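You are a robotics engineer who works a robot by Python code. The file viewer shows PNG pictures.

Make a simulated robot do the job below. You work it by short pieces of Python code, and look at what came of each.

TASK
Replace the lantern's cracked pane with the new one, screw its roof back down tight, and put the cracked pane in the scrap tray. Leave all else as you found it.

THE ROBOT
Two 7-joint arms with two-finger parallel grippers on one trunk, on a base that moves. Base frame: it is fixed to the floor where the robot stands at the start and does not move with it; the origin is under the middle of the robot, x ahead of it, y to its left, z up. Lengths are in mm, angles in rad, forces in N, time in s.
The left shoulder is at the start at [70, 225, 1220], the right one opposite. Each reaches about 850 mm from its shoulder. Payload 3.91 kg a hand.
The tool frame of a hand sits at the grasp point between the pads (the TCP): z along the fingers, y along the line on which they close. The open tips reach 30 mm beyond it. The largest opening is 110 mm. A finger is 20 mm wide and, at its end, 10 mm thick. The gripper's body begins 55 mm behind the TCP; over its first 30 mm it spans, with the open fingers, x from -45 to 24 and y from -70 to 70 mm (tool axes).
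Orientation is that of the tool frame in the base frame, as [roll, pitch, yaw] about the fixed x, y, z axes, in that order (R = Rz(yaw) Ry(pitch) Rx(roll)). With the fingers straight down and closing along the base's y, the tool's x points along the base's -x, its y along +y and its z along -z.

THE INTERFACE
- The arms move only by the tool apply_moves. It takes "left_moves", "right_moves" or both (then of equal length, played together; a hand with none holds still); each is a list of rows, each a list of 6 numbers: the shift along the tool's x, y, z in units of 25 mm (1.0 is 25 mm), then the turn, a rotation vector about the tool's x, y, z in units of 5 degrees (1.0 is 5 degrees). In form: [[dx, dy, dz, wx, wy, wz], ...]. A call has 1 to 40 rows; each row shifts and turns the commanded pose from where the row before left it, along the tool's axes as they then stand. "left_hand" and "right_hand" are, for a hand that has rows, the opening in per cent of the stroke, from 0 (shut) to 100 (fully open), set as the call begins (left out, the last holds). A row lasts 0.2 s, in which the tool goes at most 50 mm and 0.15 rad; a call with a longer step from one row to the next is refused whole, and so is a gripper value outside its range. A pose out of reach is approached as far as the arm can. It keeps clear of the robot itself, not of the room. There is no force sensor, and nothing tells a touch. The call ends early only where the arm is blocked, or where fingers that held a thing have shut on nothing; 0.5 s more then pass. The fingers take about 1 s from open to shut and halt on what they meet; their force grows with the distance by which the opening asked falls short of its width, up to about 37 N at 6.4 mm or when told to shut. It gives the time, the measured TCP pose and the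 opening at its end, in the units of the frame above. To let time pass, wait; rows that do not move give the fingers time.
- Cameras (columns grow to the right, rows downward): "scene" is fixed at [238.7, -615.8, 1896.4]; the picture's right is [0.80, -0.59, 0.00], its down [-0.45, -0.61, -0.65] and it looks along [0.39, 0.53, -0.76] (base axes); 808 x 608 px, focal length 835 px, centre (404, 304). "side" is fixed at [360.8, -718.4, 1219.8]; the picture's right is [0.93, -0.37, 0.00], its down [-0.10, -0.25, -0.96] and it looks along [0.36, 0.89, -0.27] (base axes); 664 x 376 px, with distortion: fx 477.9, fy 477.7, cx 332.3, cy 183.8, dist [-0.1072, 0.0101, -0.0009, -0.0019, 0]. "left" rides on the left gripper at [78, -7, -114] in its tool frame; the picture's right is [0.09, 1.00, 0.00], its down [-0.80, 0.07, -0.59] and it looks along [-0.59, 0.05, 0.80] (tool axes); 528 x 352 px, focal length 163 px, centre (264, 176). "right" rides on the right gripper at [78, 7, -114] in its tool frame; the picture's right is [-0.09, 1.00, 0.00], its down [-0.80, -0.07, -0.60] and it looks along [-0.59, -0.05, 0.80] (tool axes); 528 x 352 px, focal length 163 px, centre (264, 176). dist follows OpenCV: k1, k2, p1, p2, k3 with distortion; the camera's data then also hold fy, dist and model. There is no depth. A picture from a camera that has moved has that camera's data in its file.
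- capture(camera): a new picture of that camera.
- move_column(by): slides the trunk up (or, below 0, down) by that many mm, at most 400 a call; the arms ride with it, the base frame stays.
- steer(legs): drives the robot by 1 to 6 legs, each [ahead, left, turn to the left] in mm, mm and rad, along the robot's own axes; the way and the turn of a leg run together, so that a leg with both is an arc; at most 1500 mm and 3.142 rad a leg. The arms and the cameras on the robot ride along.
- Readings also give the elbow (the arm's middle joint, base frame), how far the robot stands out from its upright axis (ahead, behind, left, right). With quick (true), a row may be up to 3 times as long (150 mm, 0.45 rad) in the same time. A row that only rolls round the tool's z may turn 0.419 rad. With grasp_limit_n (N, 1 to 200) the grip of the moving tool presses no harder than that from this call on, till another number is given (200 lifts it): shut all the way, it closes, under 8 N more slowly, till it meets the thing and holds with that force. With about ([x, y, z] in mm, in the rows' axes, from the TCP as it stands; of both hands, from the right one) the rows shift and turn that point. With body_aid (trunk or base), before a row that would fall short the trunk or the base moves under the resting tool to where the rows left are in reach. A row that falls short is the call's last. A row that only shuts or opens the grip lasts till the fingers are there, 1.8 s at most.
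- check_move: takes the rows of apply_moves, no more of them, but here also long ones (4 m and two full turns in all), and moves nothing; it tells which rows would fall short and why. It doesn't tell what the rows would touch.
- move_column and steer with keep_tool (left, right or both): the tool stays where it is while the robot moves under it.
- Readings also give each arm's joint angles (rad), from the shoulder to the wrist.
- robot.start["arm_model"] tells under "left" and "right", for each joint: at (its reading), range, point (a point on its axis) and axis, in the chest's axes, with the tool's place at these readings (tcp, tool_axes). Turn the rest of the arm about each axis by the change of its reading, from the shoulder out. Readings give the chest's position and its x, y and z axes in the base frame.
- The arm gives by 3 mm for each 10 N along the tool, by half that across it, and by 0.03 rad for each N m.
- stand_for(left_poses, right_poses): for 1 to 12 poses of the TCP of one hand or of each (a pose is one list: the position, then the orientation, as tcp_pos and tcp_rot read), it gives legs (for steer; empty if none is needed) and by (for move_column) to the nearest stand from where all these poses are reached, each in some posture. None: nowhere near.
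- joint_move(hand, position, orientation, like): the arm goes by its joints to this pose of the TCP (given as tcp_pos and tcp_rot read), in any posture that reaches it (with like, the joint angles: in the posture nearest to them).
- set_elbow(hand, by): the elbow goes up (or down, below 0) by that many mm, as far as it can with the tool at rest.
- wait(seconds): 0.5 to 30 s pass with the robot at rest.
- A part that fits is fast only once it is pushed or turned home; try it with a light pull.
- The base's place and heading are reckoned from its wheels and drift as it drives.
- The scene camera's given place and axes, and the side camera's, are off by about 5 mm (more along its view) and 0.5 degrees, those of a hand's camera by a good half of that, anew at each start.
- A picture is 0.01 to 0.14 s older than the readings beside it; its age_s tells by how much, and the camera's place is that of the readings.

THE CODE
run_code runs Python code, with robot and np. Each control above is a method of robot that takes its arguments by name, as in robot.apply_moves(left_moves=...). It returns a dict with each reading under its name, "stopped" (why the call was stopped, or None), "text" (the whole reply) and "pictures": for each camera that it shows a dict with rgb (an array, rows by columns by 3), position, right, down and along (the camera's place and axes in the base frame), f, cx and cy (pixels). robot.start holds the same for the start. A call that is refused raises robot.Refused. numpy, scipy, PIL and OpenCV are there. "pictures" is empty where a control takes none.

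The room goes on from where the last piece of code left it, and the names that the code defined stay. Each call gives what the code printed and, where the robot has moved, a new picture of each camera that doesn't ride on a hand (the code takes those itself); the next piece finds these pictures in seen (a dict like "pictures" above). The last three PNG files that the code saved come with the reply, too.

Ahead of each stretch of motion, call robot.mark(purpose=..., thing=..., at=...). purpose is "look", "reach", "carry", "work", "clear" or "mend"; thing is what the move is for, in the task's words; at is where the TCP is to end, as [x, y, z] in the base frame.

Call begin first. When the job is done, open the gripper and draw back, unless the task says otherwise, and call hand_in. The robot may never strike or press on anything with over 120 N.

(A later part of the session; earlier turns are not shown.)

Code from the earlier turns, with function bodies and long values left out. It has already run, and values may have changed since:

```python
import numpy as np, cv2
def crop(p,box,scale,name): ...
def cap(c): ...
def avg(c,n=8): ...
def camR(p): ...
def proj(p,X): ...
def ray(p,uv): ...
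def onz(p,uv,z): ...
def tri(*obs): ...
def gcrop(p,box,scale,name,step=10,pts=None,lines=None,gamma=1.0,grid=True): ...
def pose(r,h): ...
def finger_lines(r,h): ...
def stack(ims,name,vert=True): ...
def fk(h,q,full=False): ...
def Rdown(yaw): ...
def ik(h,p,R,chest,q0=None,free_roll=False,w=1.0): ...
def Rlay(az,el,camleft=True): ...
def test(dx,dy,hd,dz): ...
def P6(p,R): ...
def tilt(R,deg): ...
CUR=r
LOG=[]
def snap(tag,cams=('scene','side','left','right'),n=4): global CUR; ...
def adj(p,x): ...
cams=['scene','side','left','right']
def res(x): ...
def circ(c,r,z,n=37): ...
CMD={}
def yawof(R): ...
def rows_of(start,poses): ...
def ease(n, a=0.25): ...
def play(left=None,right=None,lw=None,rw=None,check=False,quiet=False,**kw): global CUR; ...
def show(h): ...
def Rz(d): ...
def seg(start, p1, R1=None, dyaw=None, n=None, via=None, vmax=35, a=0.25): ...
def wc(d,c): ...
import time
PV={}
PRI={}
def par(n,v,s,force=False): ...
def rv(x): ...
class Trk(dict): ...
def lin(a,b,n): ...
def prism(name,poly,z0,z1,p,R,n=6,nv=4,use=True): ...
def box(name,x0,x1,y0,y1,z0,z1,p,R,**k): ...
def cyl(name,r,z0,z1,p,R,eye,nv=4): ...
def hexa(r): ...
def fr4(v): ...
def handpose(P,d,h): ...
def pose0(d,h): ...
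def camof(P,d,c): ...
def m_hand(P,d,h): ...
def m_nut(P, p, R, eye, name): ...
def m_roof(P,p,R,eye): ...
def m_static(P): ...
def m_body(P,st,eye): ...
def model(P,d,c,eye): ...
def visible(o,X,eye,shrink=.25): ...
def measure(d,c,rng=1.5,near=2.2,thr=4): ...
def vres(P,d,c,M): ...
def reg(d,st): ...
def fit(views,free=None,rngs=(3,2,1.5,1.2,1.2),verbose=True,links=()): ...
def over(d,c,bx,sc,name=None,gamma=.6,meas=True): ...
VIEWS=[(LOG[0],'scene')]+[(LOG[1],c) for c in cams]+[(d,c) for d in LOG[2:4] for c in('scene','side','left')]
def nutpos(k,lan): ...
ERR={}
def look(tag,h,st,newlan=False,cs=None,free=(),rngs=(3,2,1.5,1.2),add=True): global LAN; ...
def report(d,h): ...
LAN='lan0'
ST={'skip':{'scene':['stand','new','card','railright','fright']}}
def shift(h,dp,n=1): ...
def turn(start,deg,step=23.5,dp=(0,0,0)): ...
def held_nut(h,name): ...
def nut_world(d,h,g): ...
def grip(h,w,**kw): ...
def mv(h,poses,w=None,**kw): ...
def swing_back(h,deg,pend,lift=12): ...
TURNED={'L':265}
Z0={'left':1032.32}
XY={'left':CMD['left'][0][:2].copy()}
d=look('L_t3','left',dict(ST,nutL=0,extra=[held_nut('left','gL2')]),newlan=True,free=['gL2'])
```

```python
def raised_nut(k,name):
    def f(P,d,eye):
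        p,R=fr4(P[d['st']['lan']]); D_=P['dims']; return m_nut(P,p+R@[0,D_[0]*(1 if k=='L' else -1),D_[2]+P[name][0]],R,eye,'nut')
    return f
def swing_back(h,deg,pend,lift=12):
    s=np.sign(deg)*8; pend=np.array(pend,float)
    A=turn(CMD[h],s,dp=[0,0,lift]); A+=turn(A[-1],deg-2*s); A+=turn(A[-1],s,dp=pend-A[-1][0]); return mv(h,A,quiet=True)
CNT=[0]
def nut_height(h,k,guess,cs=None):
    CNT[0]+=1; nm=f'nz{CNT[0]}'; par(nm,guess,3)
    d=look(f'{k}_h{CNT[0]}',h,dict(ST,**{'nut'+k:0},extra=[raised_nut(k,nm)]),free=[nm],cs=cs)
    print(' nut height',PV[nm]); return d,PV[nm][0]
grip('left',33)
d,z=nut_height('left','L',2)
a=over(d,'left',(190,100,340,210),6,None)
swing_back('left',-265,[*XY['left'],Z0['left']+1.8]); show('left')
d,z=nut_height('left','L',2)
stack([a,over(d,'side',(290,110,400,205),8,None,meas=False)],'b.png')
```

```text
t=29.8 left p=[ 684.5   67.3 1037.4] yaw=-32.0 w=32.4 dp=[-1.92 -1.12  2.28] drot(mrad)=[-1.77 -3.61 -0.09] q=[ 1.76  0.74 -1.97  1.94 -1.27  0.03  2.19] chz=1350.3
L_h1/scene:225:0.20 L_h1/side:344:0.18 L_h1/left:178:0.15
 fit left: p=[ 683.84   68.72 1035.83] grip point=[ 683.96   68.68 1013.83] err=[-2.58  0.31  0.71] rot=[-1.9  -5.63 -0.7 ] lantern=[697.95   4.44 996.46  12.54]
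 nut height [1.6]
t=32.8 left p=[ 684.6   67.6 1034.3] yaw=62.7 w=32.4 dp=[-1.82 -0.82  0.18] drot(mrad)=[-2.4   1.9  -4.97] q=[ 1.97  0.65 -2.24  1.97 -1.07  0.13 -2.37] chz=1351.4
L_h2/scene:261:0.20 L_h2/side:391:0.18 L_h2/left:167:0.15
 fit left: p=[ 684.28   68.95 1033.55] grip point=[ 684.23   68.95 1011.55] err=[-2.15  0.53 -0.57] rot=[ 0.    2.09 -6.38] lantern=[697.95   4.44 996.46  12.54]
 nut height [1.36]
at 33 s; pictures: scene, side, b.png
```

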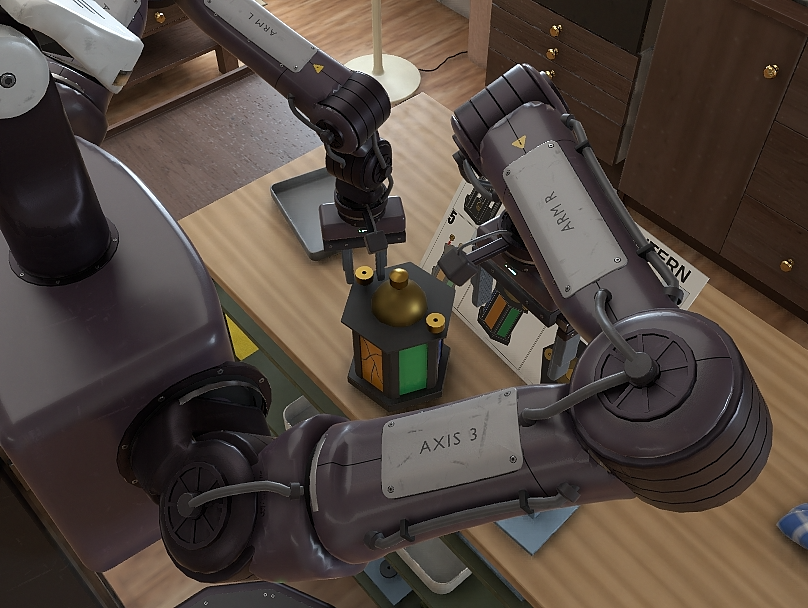

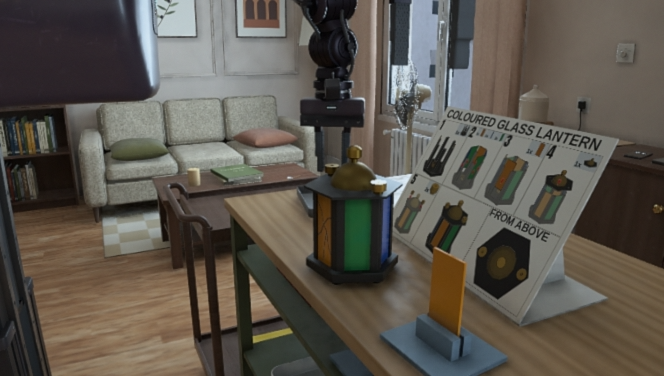

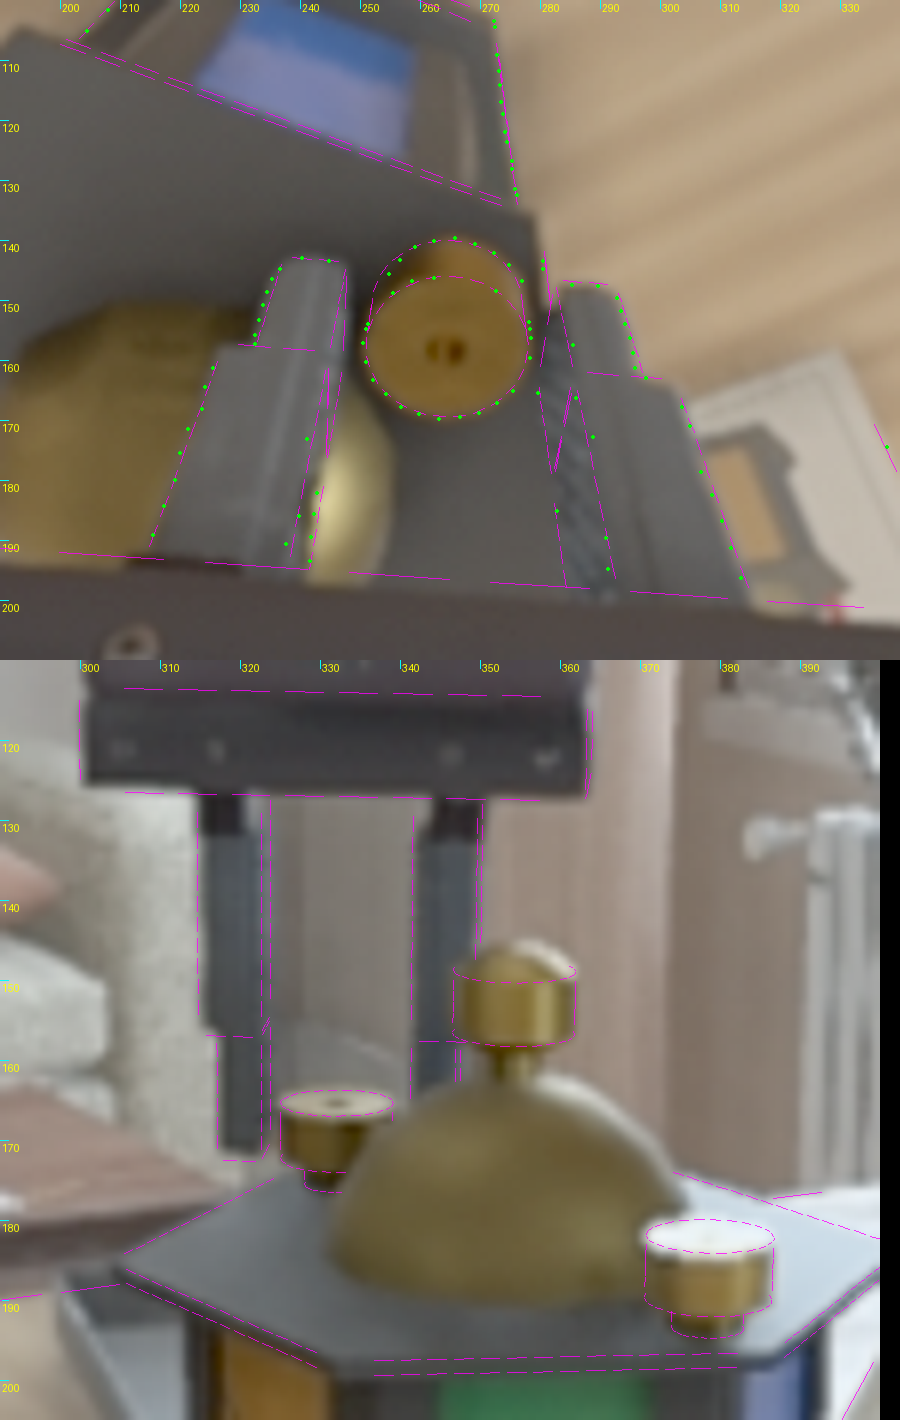

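```python
def stroke_off(h,k,deg,first=False):
    z=TURNED[k]/360
    if not first:
        grip(h,33,quiet=True); swing_back(h,-deg,[*XY[h],Z0[h]+z])
    grip(h,0,quiet=True)
    mv(h,turn(CMD[h],deg,dp=[0,0,1.8]),quiet=True); TURNED[k]+=deg
    CNT[0]+=1; g=f'g{CNT[0]}'; par(g,[0,0,15.8],[1.5,1.5,.7])
    d=look(f'{k}_s{CNT[0]}',h,dict(ST,**{'nut'+k:0},extra=[held_nut(h,g)]),free=[g],add=False,cs=CS.get(h))
    print(' turned',TURNED[k],'w',CUR[h+'_width'],'in hand',PV[g],'nut',nut_world(d,h,g)-nutpos(k,LAN)); d['g']=g
    return d
CS={}
for i in range(3):
    d=stroke_off('left','L',265,first=(i==0))
    if ERR['left'][0][2]>-0.7 or CUR['stopped']: break
stack([over(d,'left',(190,100,340,210),6,None),over(d,'side',(290,110,400,205),8,None,meas=False)],'b.png')
```

```text
L_s3/scene:218:0.20 L_s3/side:355:0.18 L_s3/left:165:0.15
 fit left: p=[ 683.24   69.55 1034.95] grip point=[ 683.3    69.61 1012.95] err=[-3.18  1.14 -0.97] rot=[ 2.46 -2.56 -0.19] lantern=[697.95   4.44 996.46  12.54]
 turned 795 w 24.4 in hand [-0.31 -0.04 16.76] nut [-0.05  0.33  2.52]
L_s4/scene:214:0.20 L_s4/side:356:0.18 L_s4/left:164:0.15
 fit left: p=[ 683.08   69.78 1035.13] grip point=[ 683.06   69.83 1013.13] err=[-3.34  1.36 -1.2 ] rot=[2.13 0.8  0.69] lantern=[697.95   4.44 996.46  12.54]
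 turned 1060 w 24.2 in hand [-0.53 -0.03 16.25] nut [-0.07  0.44  3.2 ]
L_s5/scene:215:0.20 L_s5/side:359:0.18 L_s5/left:161:0.15
 fit left: p=[ 683.2    69.58 1036.38] grip point=[ 683.23   69.62 1014.38] err=[-3.22  1.17 -0.68] rot=[ 1.62 -1.47 -4.39] lantern=[697.95   4.44 996.46  12.54]
 turned 1325 w 24.8 in hand [-0.28 -0.05 16.75] nut [-0.15  0.35  3.95]
at 51 s; pictures: scene, side, b.png
```

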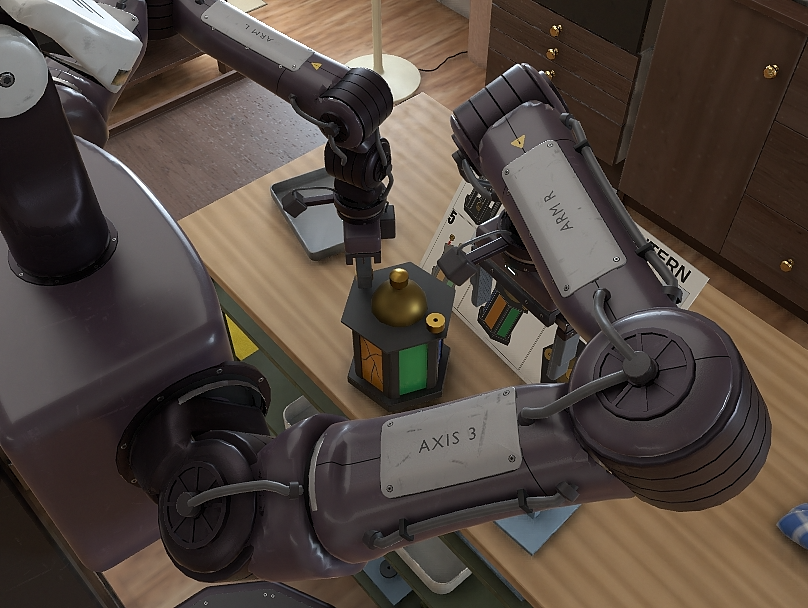

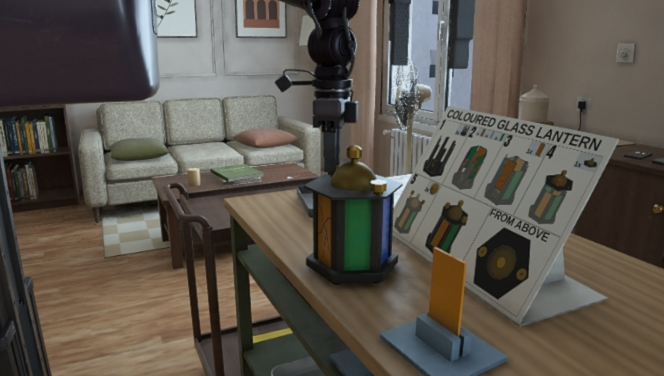

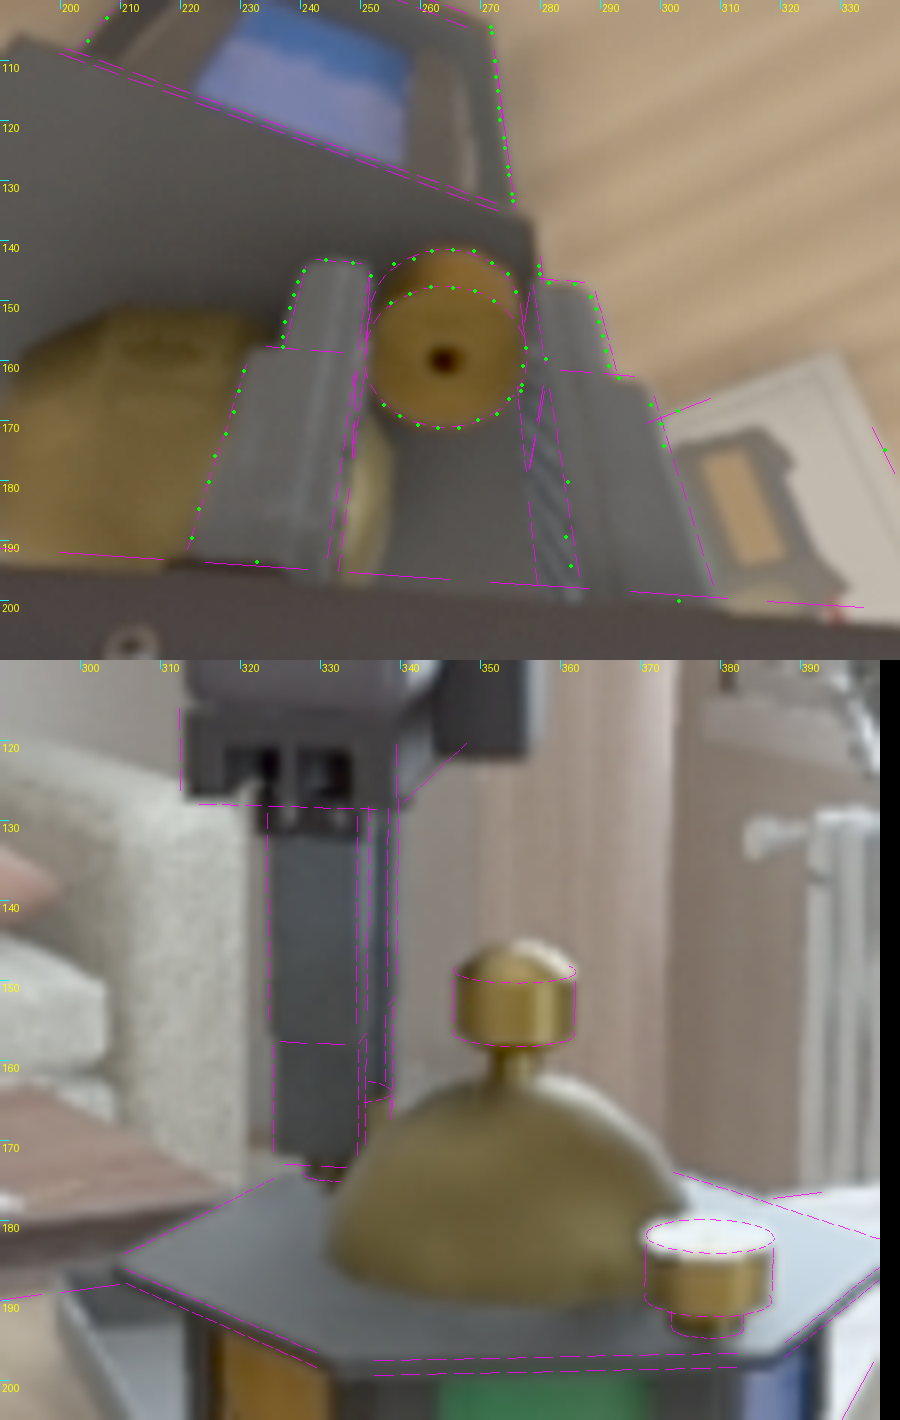

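```python
def stroke_off(h,k,deg,first=False,pull=2.2):
    z=TURNED[k]/360
    if not first:
        grip(h,33,quiet=True); swing_back(h,-deg,[*XY[h],Z0[h]+z],lift=max(4,12-z))
    grip(h,0,quiet=True)
    mv(h,turn(CMD[h],deg,dp=[0,0,pull]),quiet=True); TURNED[k]+=deg
    CNT[0]+=1; g=f'g{CNT[0]}'; par(g,[0,0,16],[1.5,1.5,.7])
    d=look(f'{k}_s{CNT[0]}',h,dict(ST,**{'nut'+k:0},extra=[held_nut(h,g)]),free=[g],add=False,cs=CS.get(h))
    e=nut_world(d,h,g)-nutpos(k,LAN); d['g']=g; d['excess']=e[2]-TURNED[k]/360
    print(' turned',TURNED[k],'w',CUR[h+'_width'],'in hand',PV[g],'nut',e,'excess',round(d['excess'],2))
    return d
for i in range(4):
    d=stroke_off('left','L',265)
    if abs(d['excess']-.27)>.55 or CUR['stopped']: break
stack([over(d,'left',(190,100,340,210),6,None),over(d,'side',(290,110,400,205),8,None,meas=False)],'b.png')
```

```text
L_s6/scene:219:0.20 L_s6/side:357:0.18 L_s6/left:146:0.25
 fit left: p=[ 683.71   69.85 1038.2 ] grip point=[ 683.64   69.87 1016.2 ] err=[-2.71  1.43  0.  ] rot=[ 0.86  3.25 -0.24] lantern=[697.95   4.44 996.46  12.54]
 turned 1590 w 24.3 in hand [-0.71  0.02 15.76] nut [0.7  0.44 6.77] excess 2.35
at 61 s; pictures: scene, side, b.png
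```

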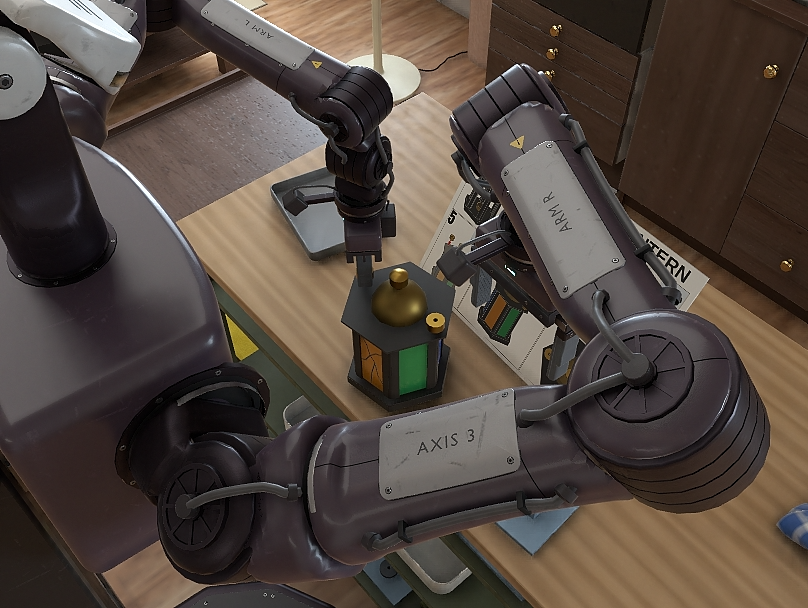

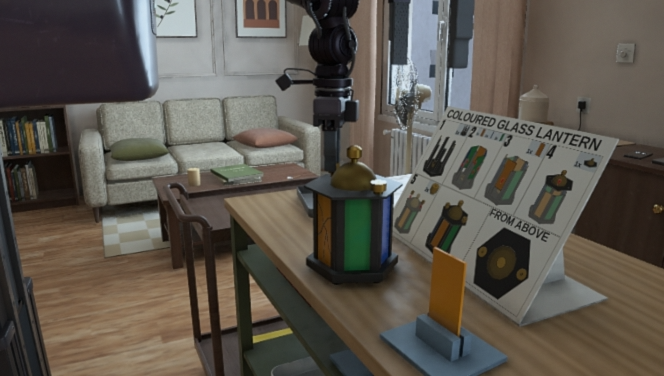

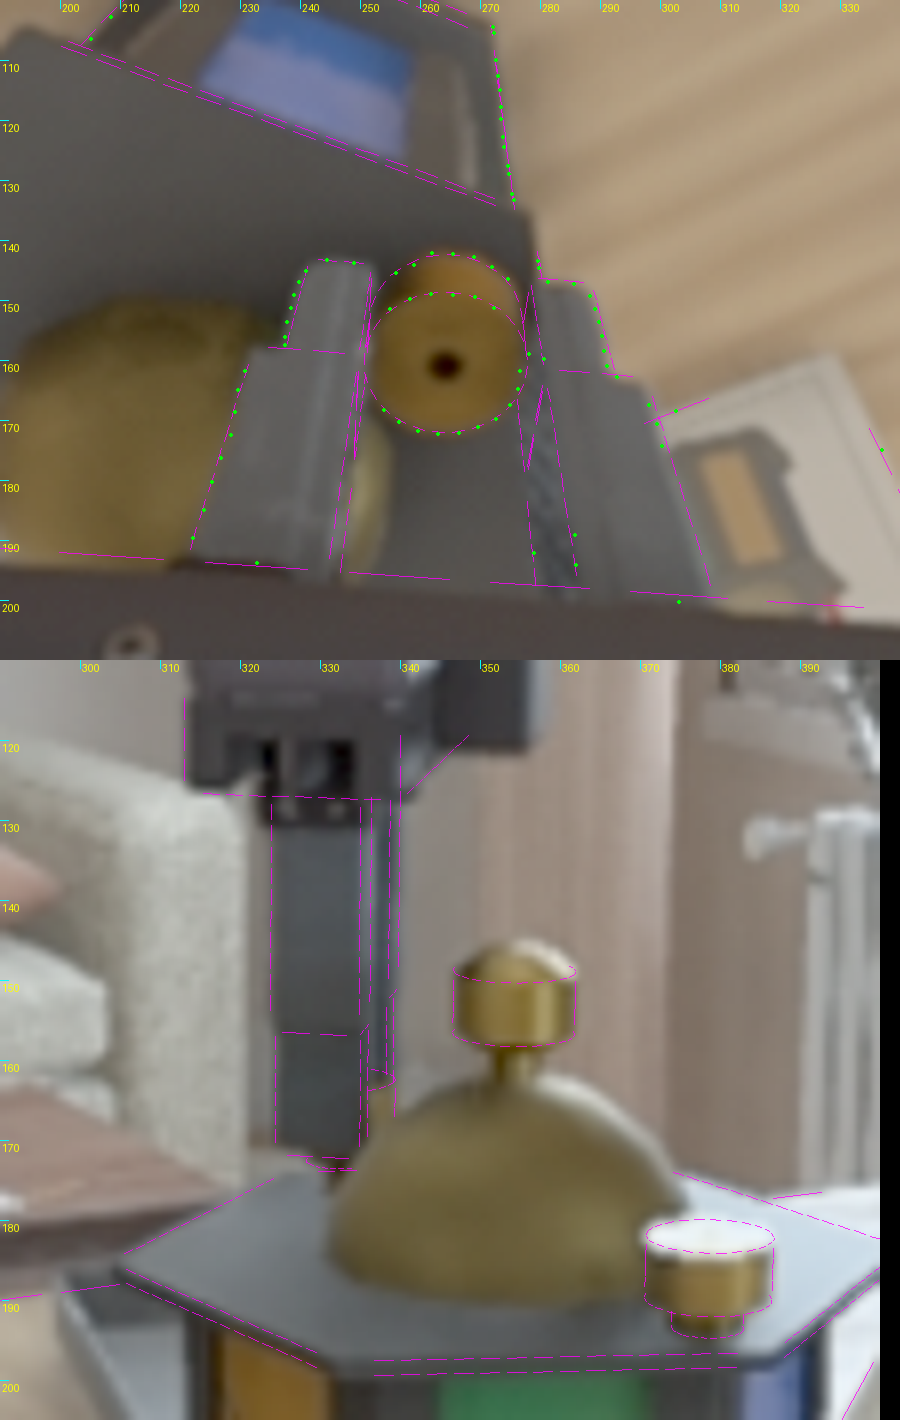

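```python
gL=d['g']; OFF={'L':(CMD['left'],PV[gL].copy())}
robot.mark(purpose='carry',thing='left roof nut',at=[655,185,877])
mv('left',seg(CMD['left'],CMD['left'][0]+[0,0,22],n=4))
d=look('L_up','left',dict(ST,nutL=0,extra=[held_nut('left',gL)]),newlan=True,free=[gL])
print(PV[gL],nut_world(d,'left',gL)-nutpos('L',LAN))
stack([over(d,'left',(190,100,340,210),6,None),gcrop(d['side'],(305,140,375,190),13,None,gamma=.6,grid=False)],'b.png')
ST['nutL']=0
p0=CMD['left'][0]
A=seg(CMD['left'],[657.5,185,882],via=[p0+[-10,50,25],[657.5,195,1075],[657.5,185,980]],vmax=22)
nR=nutpos('R',LAN); print(nR,len(A))
B=seg(CMD['right'],[nR[0]+1,nR[1]-1,1062],Rdown(62),via=[[nR[0],nR[1]-60,1180],[nR[0]+1,nR[1]-1,1120]],n=len(A))
play(left=A,right=B,check=True)
e=(B[-1][0]-[0,0,30],B[-1][1])
play(right=B[::3]+[e]+turn(e,265,step=15),check=True)
```

```text
t=61.8 left p=[ 685.9   68.9 1062.3] yaw=-32.3 w=24.3 dp=[-0.52  0.48  2.1 ] drot(mrad)=[-1.98  3.6  -5.08] q=[ 1.88  0.73 -2.03  1.97 -1.26  0.12  2.22] chz=1348.7
L_up/scene:220:0.20 L_up/side:359:0.18 L_up/left:191:0.15
 fit left: p=[ 684.84   69.98 1061.14] grip point=[ 684.83   69.93 1039.14] err=[-1.58  1.56  0.94] rot=[-2.2   0.51 -5.17] lantern=[697.99   4.6  996.44  12.43]
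[-0.69 -0.06 15.92] [ 1.64  0.28 29.57]
[ 712.25  -60.05 1015.66] 17
every row is in reach
every row is in reach
at 62 s; pictures: scene, side, b.png
```

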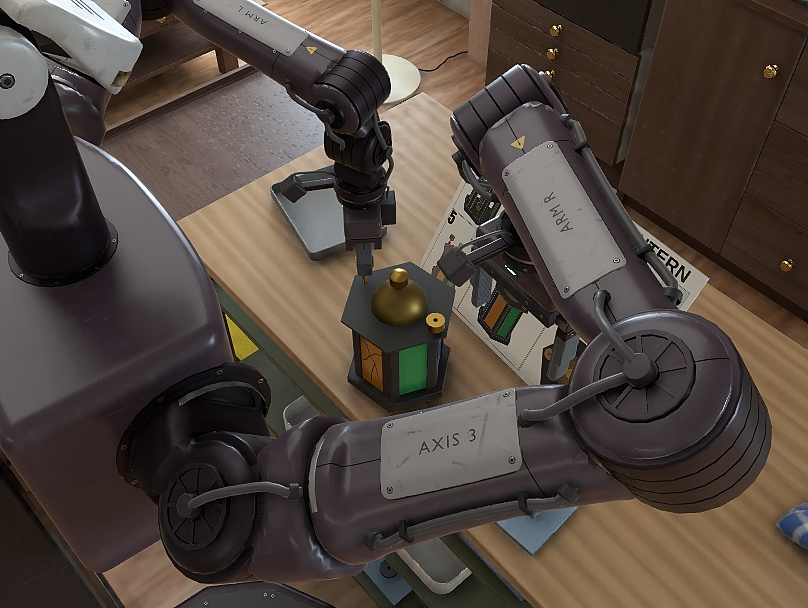

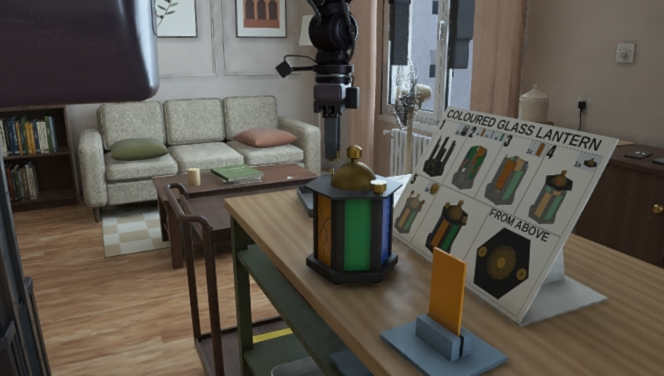

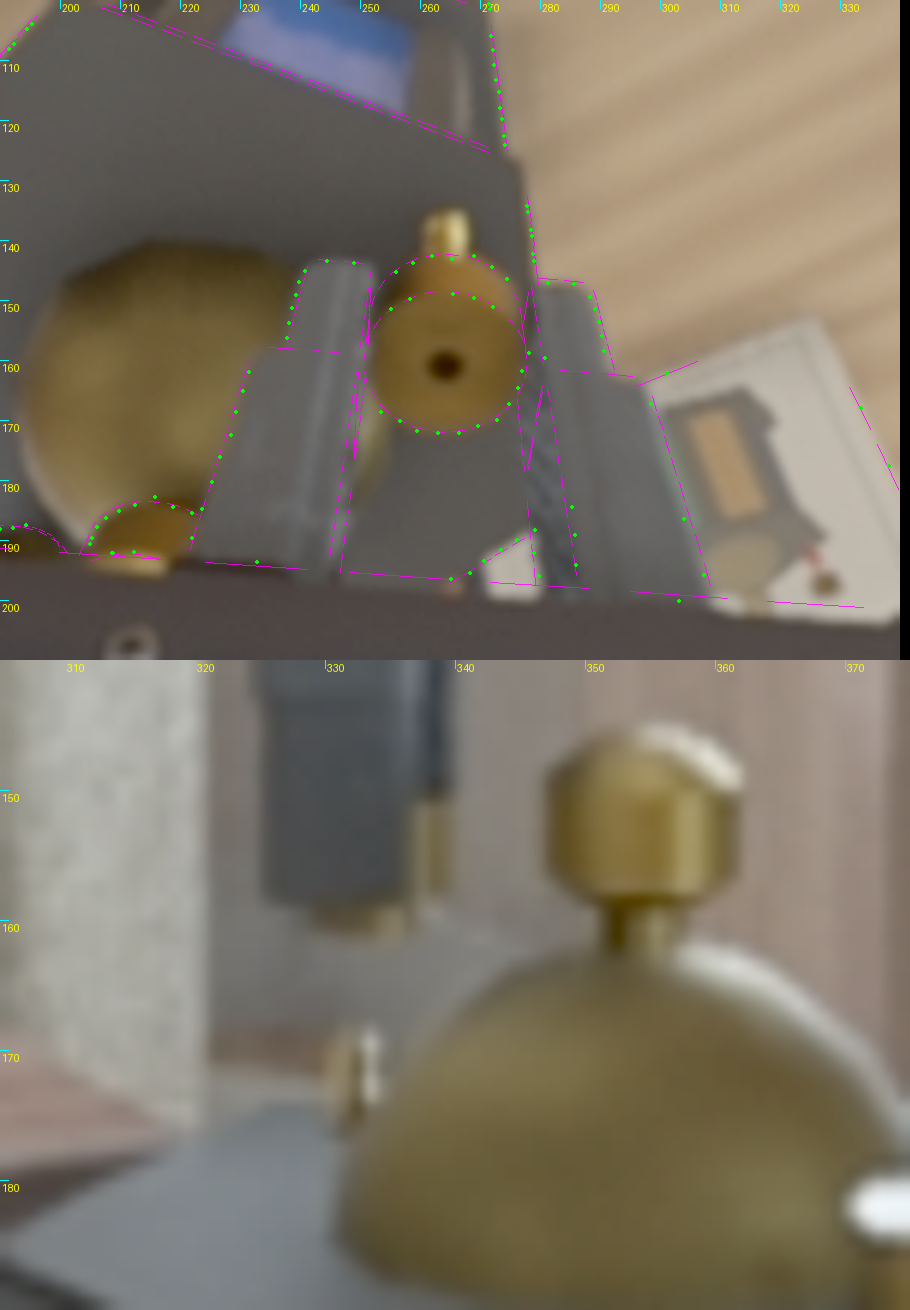

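```python
print(np.array([a[0] for a in A]))
play(left=A,right=B,rw=36)
ST['skip']={'scene':['stand','new','card']}
d=snap('R_hover'); reg(d,dict(ST,lan=LAN,extra=[held_nut('left',gL)]))
crop(d['left'],(0,0,528,230),2.5,'a.png'); crop(d['right'],(0,0,528,230),2.5,'b.png')
```

```text
[[ 685.97   70.64 1061.28]
 [ 684.57   77.47 1064.17]
 [ 682.07   89.24 1067.82]
 [ 678.3   106.25 1070.3 ]
 [ 673.5   126.94 1068.43]
 [ 668.87  146.02 1060.2 ]
 [ 664.98  161.27 1045.87]
 [ 662.13  171.79 1027.53]
 [ 660.21  178.38 1007.29]
 [ 658.98  182.22  986.3 ]
 [ 658.22  184.23  965.02]
 [ 657.79  185.08  943.65]
 [ 657.58  185.24  922.26]
 [ 657.51  185.13  904.65]
 [ 657.5   185.03  892.07]
 [ 657.5   185.    884.52]
 [ 657.5   185.    882.  ]]
t=66.1 left p=[656.7 184.2 884. ] yaw=-32.3 w=24.3 dp=[-0.8 -0.8  2. ] drot(mrad)=[-3.89  2.44 -5.09] q=[ 1.47  0.97 -2.14  1.78 -0.94 -0.18  1.77] chz=1347.8
t=66.1 right p=[ 711.2  -60.8 1063. ] yaw=61.7 w=35.7 dp=[-2.05  0.25  1.  ] drot(mrad)=[ 4.75  0.4  -4.51] q=[ 1.99 -0.03 -2.15  1.56 -0.98  0.41  2.08] chz=1347.8
at 66 s; pictures: scene, side, a.png, b.png
```

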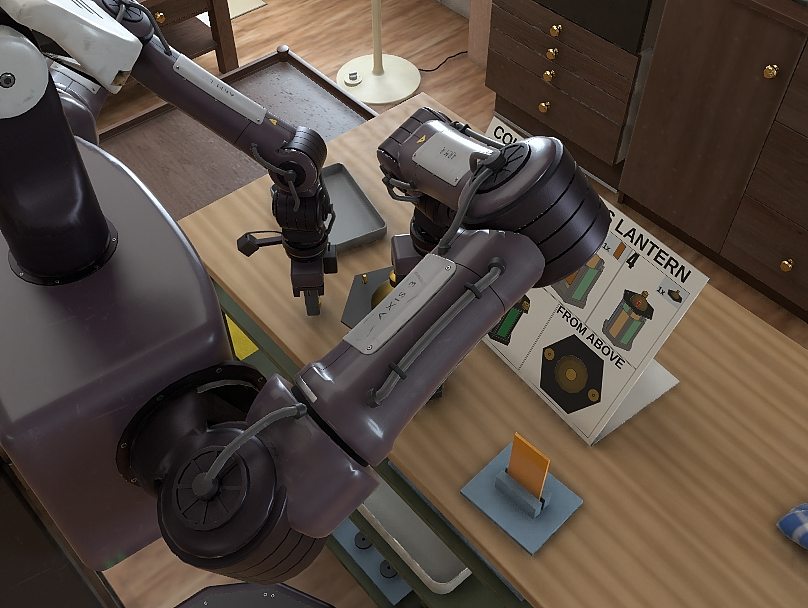

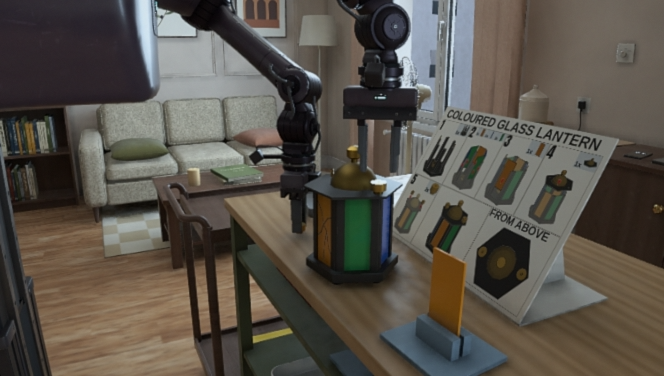

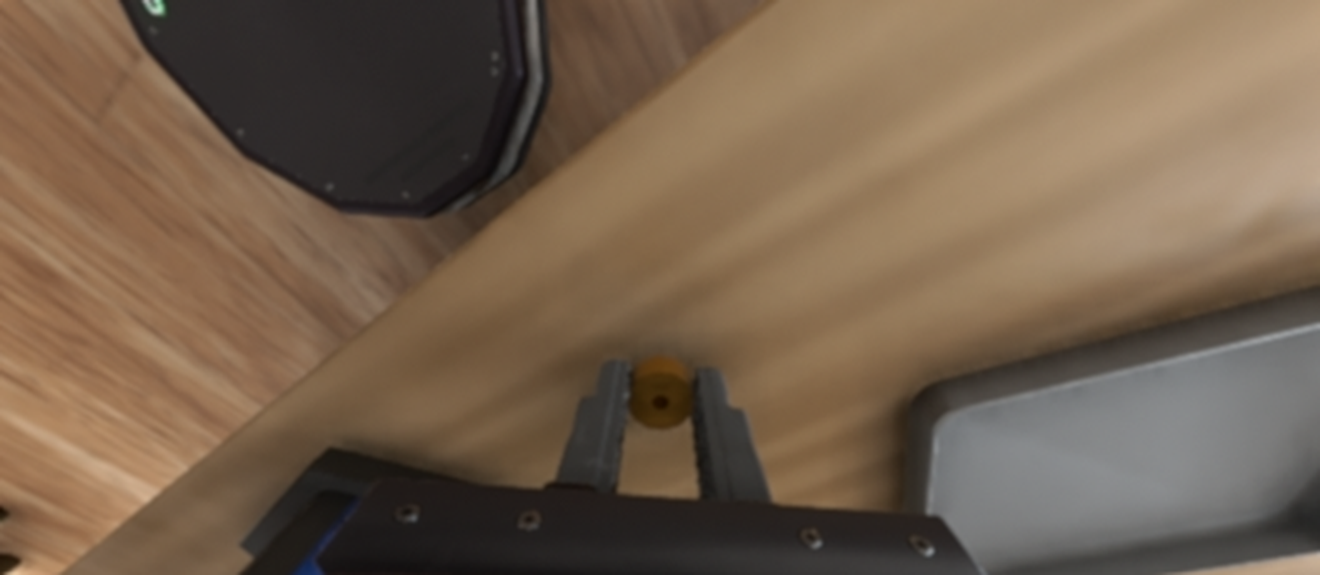

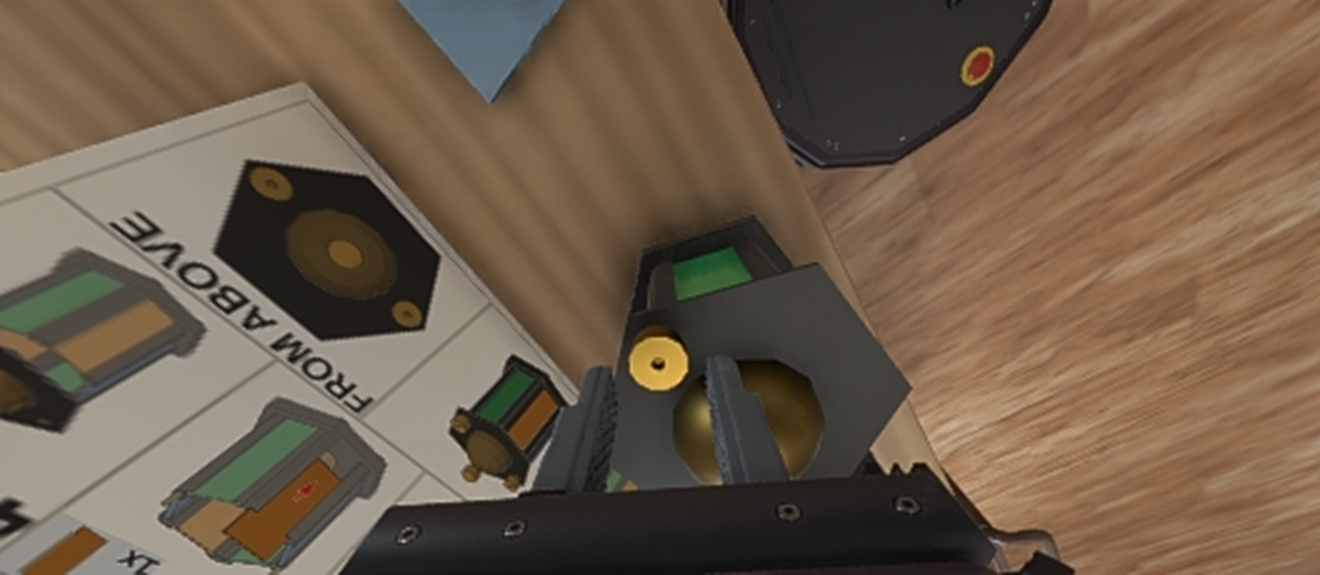

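```python
d=LOG[-1]
OCC={'scene':['roof','base','knob','nutR','nutRc','nut','nutc','fright','railright','card']}
d['st']['skip']=OCC
VIEWS+=[(d,c) for c in cams]
fit([(d,c) for c in cams],free=['h_R_hover_left','h_R_hover_right'])
t0=time.time(); sd=fit(VIEWS,rngs=(2,1.5,1.2,1.2)); print(time.time()-t0)
for n in PV:
    if not n.startswith(('h_','g','nz')): print(n,PV[n])
report(d,'left'); report(d,'right'); print(nutpos('R',LAN))
over(d,'side',(275,80,430,290),6,'a.png'); over(d,'right',(190,70,380,210),6,'b.png')
```

```text
R_hover/scene:92:0.20 R_hover/side:375:0.18 R_hover/left:121:0.25 R_hover/right:195:0.17
start/scene:303:0.14 stand/scene:340:0.16 stand/side:399:0.17 stand/left:351:0.13 stand/right:448:0.18 L_mid/scene:302:0.15 L_mid/side:449:0.17 L_mid/left:320:0.17 L_hover/scene:273:0.16 L_hover/side:435:0.17 L_hover/left:188:0.13 L_at/scene:263:0.16 L_at/side:428:0.17 L_at/left:181:0.17 L_t1/scene:262:0.16 L_t1/side:427:0.17 L_t1/left:127:0.13 L_t2/scene:214:0.16 L_t2/side:356:0.17 L_t2/left:169:0.17 L_t3/scene:222:0.16 L_t3/side:357:0.13 L_t3/left:165:0.17 L_h1/scene:222:0.16 L_h1/side:345:0.17 L_h1/left:184:0.17 L_h2/scene:262:0.16 L_h2/side:413:0.17 L_h2/left:170:0.17 L_up/scene:210:0.16 L_up/side:361:0.17 L_up/left:195:0.13 R_hover/scene:92:0.24 R_hover/side:380:0.17 R_hover/left:121:0.23 R_hover/right:193:0.18
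21.63695454597473
c_left [ 0.47 -0.45 -1.04  1.95 -2.01 -1.89]
c_right [ 0.55  1.52 -4.8   4.11 -2.65  2.09]
c_scene [ 7.05 -1.73  5.25 -4.77  4.56 -3.4 ]
c_side [ 3.56 -0.92 -0.14 -4.22 -2.06 -2.47]
b_scene [0.05]
b_side [0.07]
b_left [0.33]
b_right [0.11]
fing [ 0.83 10.75 14.94  9.68  9.93 27.69 -1.06]
rail [ 23.09  55.2  -58.13]
lan0 [698.17   3.73 996.48  12.55]
dims [66.3  86.58 19.25 12.87 12.99 12.97 49.04 62.49]
base [  83.85 -134.3  -151.17]
stand [ 703.12 -274.19  847.42    7.97]
standd [54.84 65.51]
new0 [ 702.71 -273.67  978.06    8.3 ]
paned [  1.76  27.59 130.  ]
tbl [551.38 514.97 837.6    4.43]
card [ 838.   -274.49  844.72  989.7  1106.24  148.73    0.13]
lan_L_t1 [698.23   3.8  996.46  12.46]
lan_L_t2 [698.19   3.76 996.49  12.48]
lan_L_t3 [698.2    3.71 996.54  12.49]
lan_L_up [698.25   3.88 996.46  12.33]
 fit left: p=[656.52 185.58 881.67] grip point=[656.46 185.52 859.67] err=[-0.98  0.58 -0.33] rot=[-2.82  2.56 -6.32] lantern=[698.25   3.88 996.46  12.33]
 fit right: p=[ 710.75  -61.05 1062.  ] grip point=[ 710.76  -60.96 1040.  ] err=[-2.5  0.   0. ] rot=[ 4.   -0.41 -5.03] lantern=[698.25   3.88 996.46  12.33]
[ 712.41  -60.89 1015.72]
at 66 s; pictures: a.png, b.png
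```

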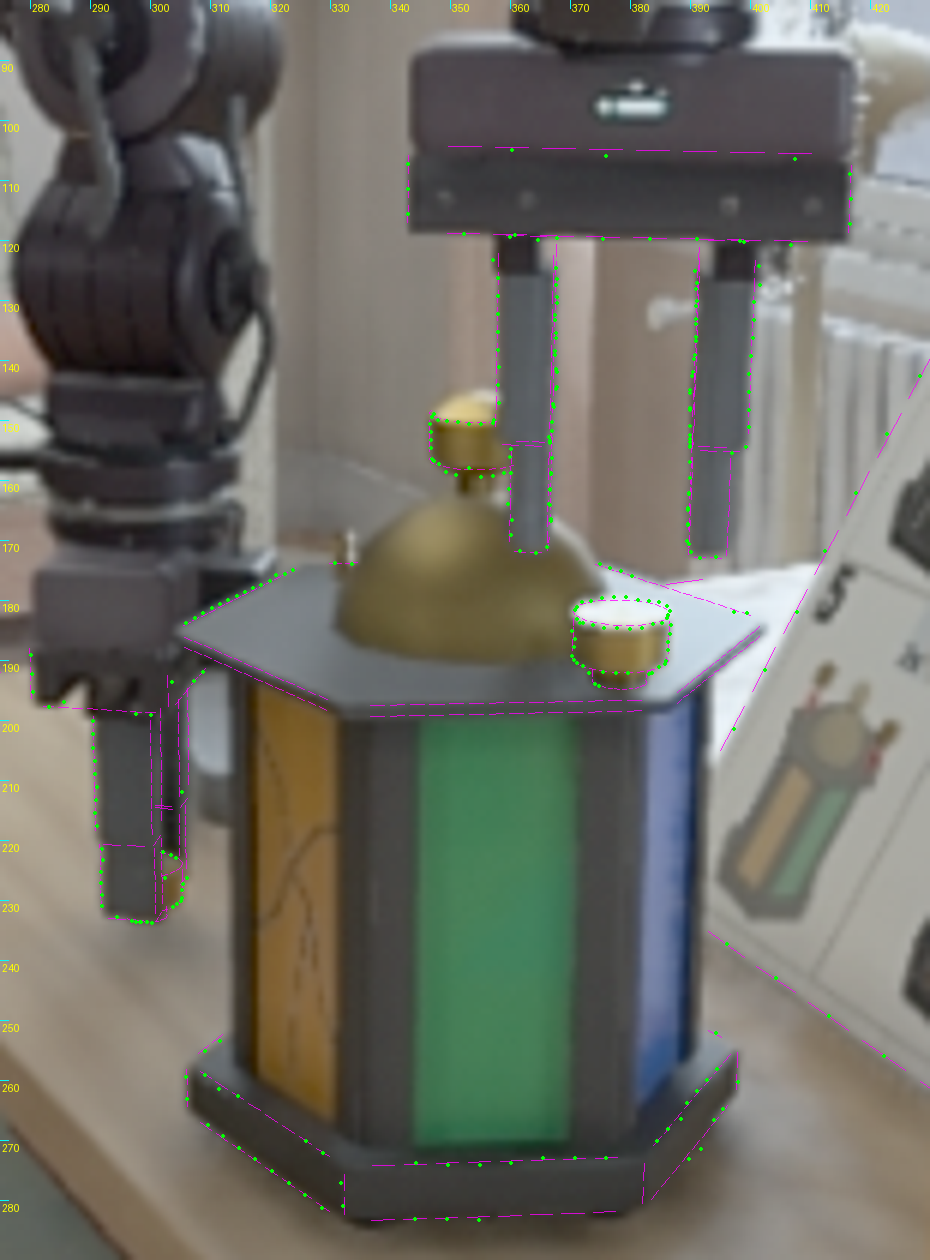

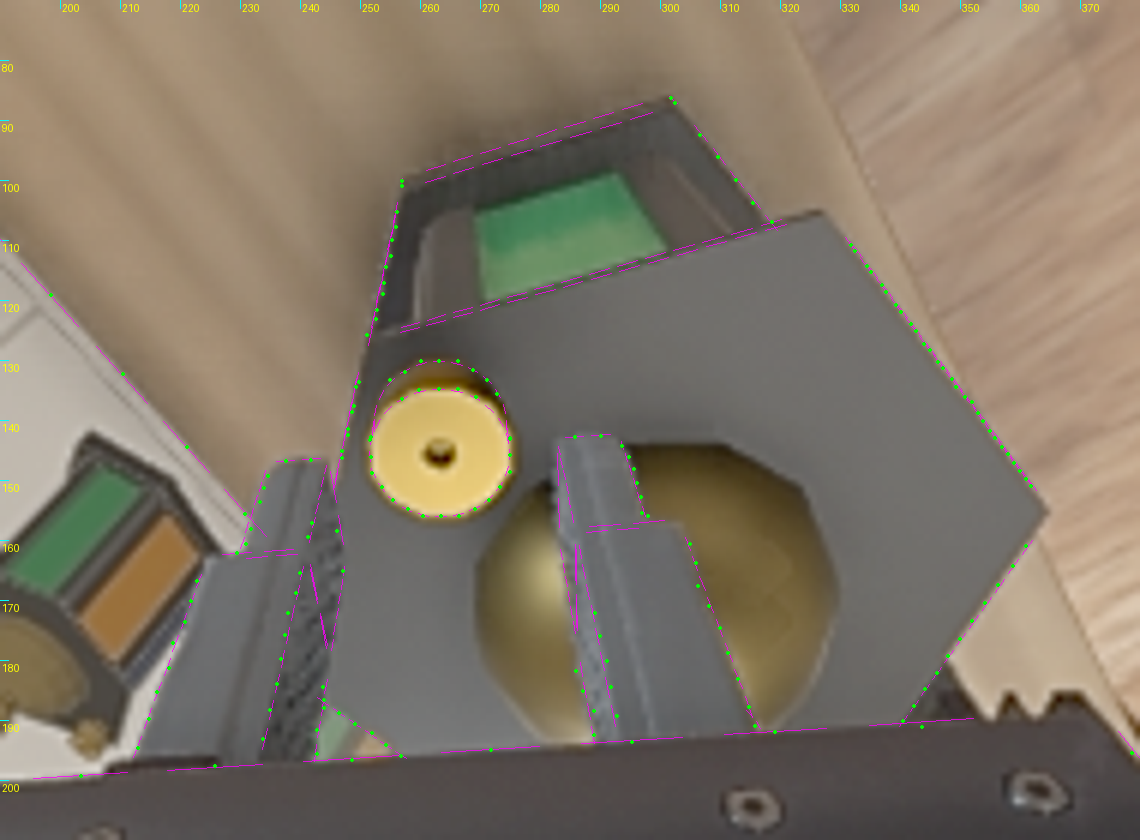

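```python
sh=2.4
for n in PV:
    if n.startswith('lan') or n in('stand','new0','tbl','c_scene','c_side'): PV[n][2]-=sh
    if n.startswith('lan_'): PRI[n][0][:]=PV[n]; 
    if n.startswith('g') : PV[n][2]+=sh; PRI[n][0][2]+=sh-.7
    if n in('c_left','c_right','rail'): PV[n][2]+=sh
PV['card'][[2,4]]-=sh; PV['fing'][5:7]+=sh; PRI['fing'][1][5]=.02
report(d,'right'); nR=nutpos('R',LAN); print(nR,PV[gL])
p,R=handpose(PV,d,'right'); g=p+R[:,2]*17.8
tgt=CMD['right'][0]+(nR-g)+[.2,0,.4]; print(tgt)
robot.mark(purpose='reach',thing='right roof nut',at=[712,-61,1031])
play(left=seg(CMD['left'],CMD['left'][0]-[0,0,7],n=5),right=seg(CMD['right'],tgt,via=[tgt+[0,0,22]],n=5))
ST['skip']=OCC
d=look('R_at','right',dict(ST,extra=[held_nut('left',gL)]),cs=cams); report(d,'left'); print(nut_world(d,'left',gL))
over(d,'side',(275,80,430,290),6,'a.png',meas=False)
```

```text
fit right: p=[ 710.75  -61.05 1062.  ] grip point=[ 710.76  -60.96 1040.  ] err=[-2.5  0.   0. ] rot=[ 4.   -0.41 -5.03] lantern=[698.25   3.88 994.06  12.33]
[ 712.41  -60.89 1013.32] [-0.54 -0.08 17.89]
[ 715.1   -60.96 1031.51]
t=67.4 left p=[657.6 185.3 877.2] yaw=-32.3 w=24.3 dp=[0.1 0.3 2.2] drot(mrad)=[-3.89  2.44 -5.09] q=[ 1.45  0.96 -2.14  1.76 -0.92 -0.18  1.76] chz=1347.8
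t=67.4 right p=[ 714.3  -60.5 1033.5] yaw=61.7 w=35.7 dp=[-0.8   0.46  1.99] drot(mrad)=[ 4.75  0.4  -4.51] q=[ 1.92 -0.05 -2.18  1.52 -0.96  0.37  2.07] chz=1347.8
R_at/scene:92:0.15 R_at/side:358:0.17 R_at/left:102:0.23 R_at/right:177:0.19
 fit right: p=[ 713.39  -61.11 1031.89] grip point=[ 713.38  -61.01 1009.89] err=[-1.71 -0.16  0.38] rot=[ 4.64  0.09 -4.78] lantern=[698.25   3.88 994.06  12.33]
 fit left: p=[657.24 185.52 875.08] grip point=[657.18 185.47 853.08] err=[-0.26  0.52  0.08] rot=[-2.59  2.71 -6.3 ] lantern=[698.25   3.88 994.06  12.33]
[657.6  185.12 857.19]
at 67 s; pictures: scene, side, a.png
```

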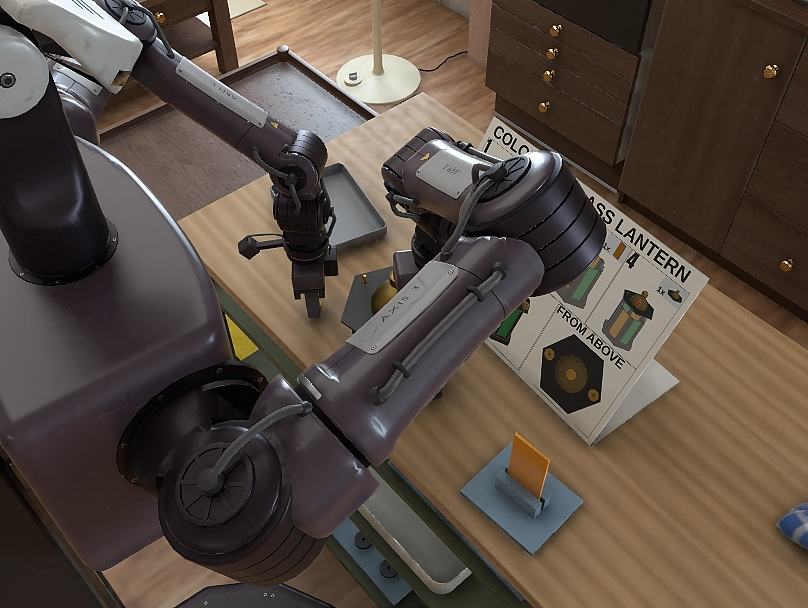

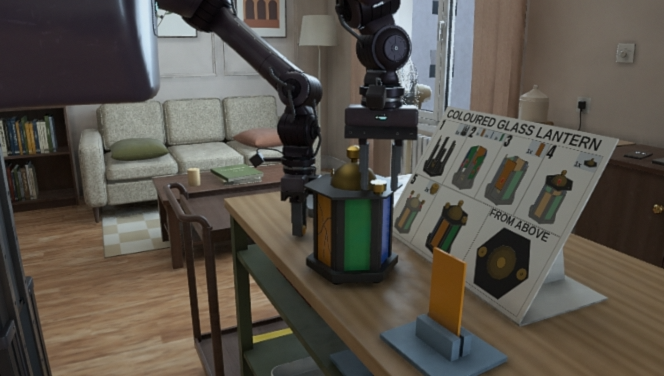

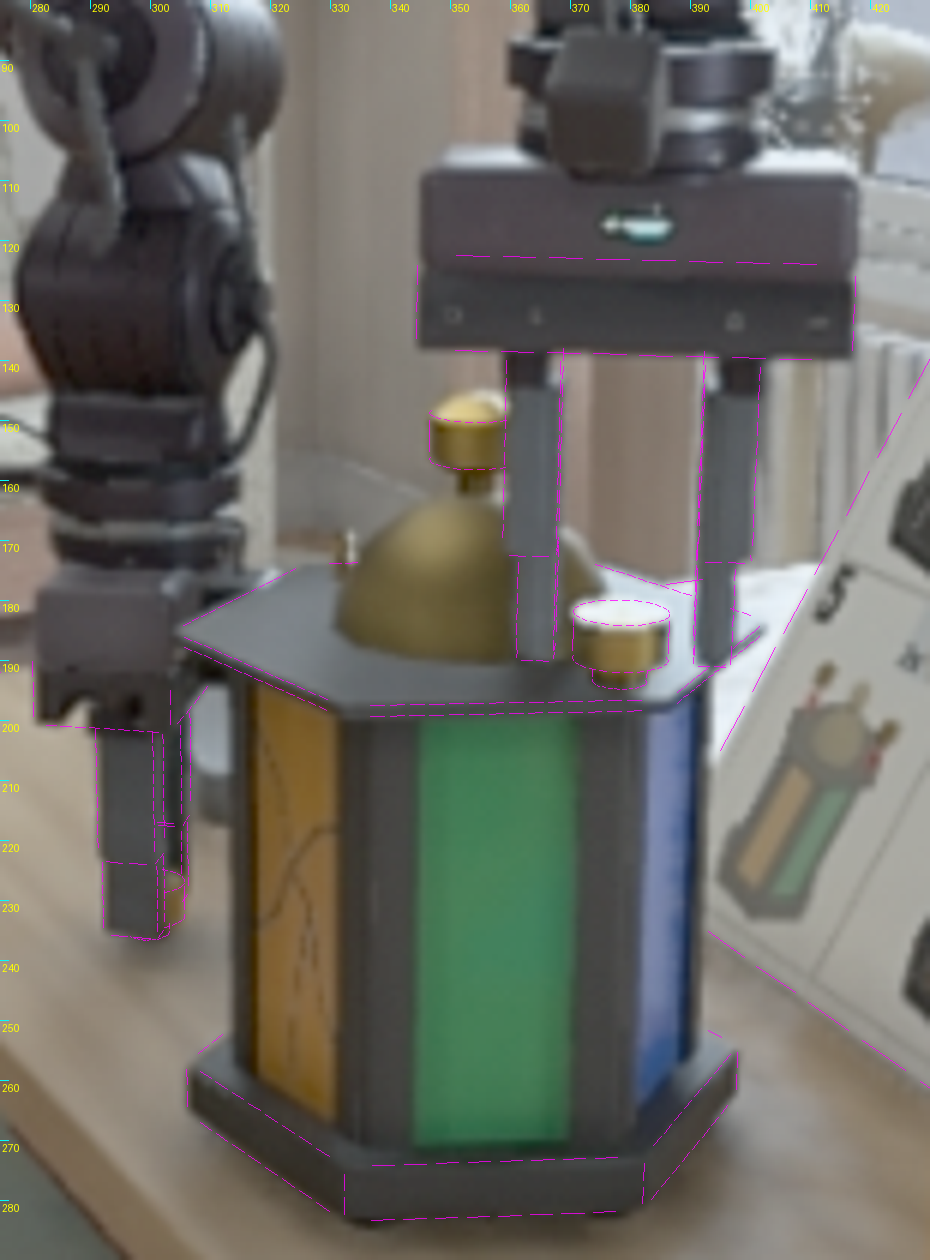

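```python
play(left=shift('left',[0,0,-2]),right=shift('right',[-.8,.1,-.4])*3,rw=0)
d=look('R_gr','right',dict(ST,extra=[held_nut('left',gL)]),cs=cams); report(d,'left'); print(nut_world(d,'left',gL))
```

```text
t=68.2 left p=[657.6 186.  877.9] yaw=-32.3 w=24.3 dp=[0.1 1.  4.9] drot(mrad)=[-1.98  3.6  -5.08] q=[ 1.45  0.96 -2.14  1.75 -0.92 -0.18  1.76] chz=1349.2
t=68.2 right p=[ 712.4  -60.1 1032.4] yaw=61.7 w=24.5 dp=[-1.9   0.76  1.29] drot(mrad)=[ 2.04 -0.42 -4.51] q=[ 1.93 -0.06 -2.2   1.52 -0.93  0.38  2.09] chz=1349.2
R_gr/scene:90:0.25 R_gr/side:384:0.23 R_gr/left:101:0.23 R_gr/right:152:0.19
 fit right: p=[ 712.18  -61.17 1031.1 ] grip point=[ 712.2   -61.13 1009.1 ] err=[-2.11 -0.31 -0.02] rot=[ 1.86 -0.65 -4.91] lantern=[698.25   3.88 994.06  12.33]
 fit left: p=[657.   186.33 874.32] grip point=[656.93 186.29 852.32] err=[-0.5   1.33  1.32] rot=[-1.49  3.19 -7.22] lantern=[698.25   3.88 994.06  12.33]
[657.36 185.94 856.43]
at 68 s; pictures: scene, side
```

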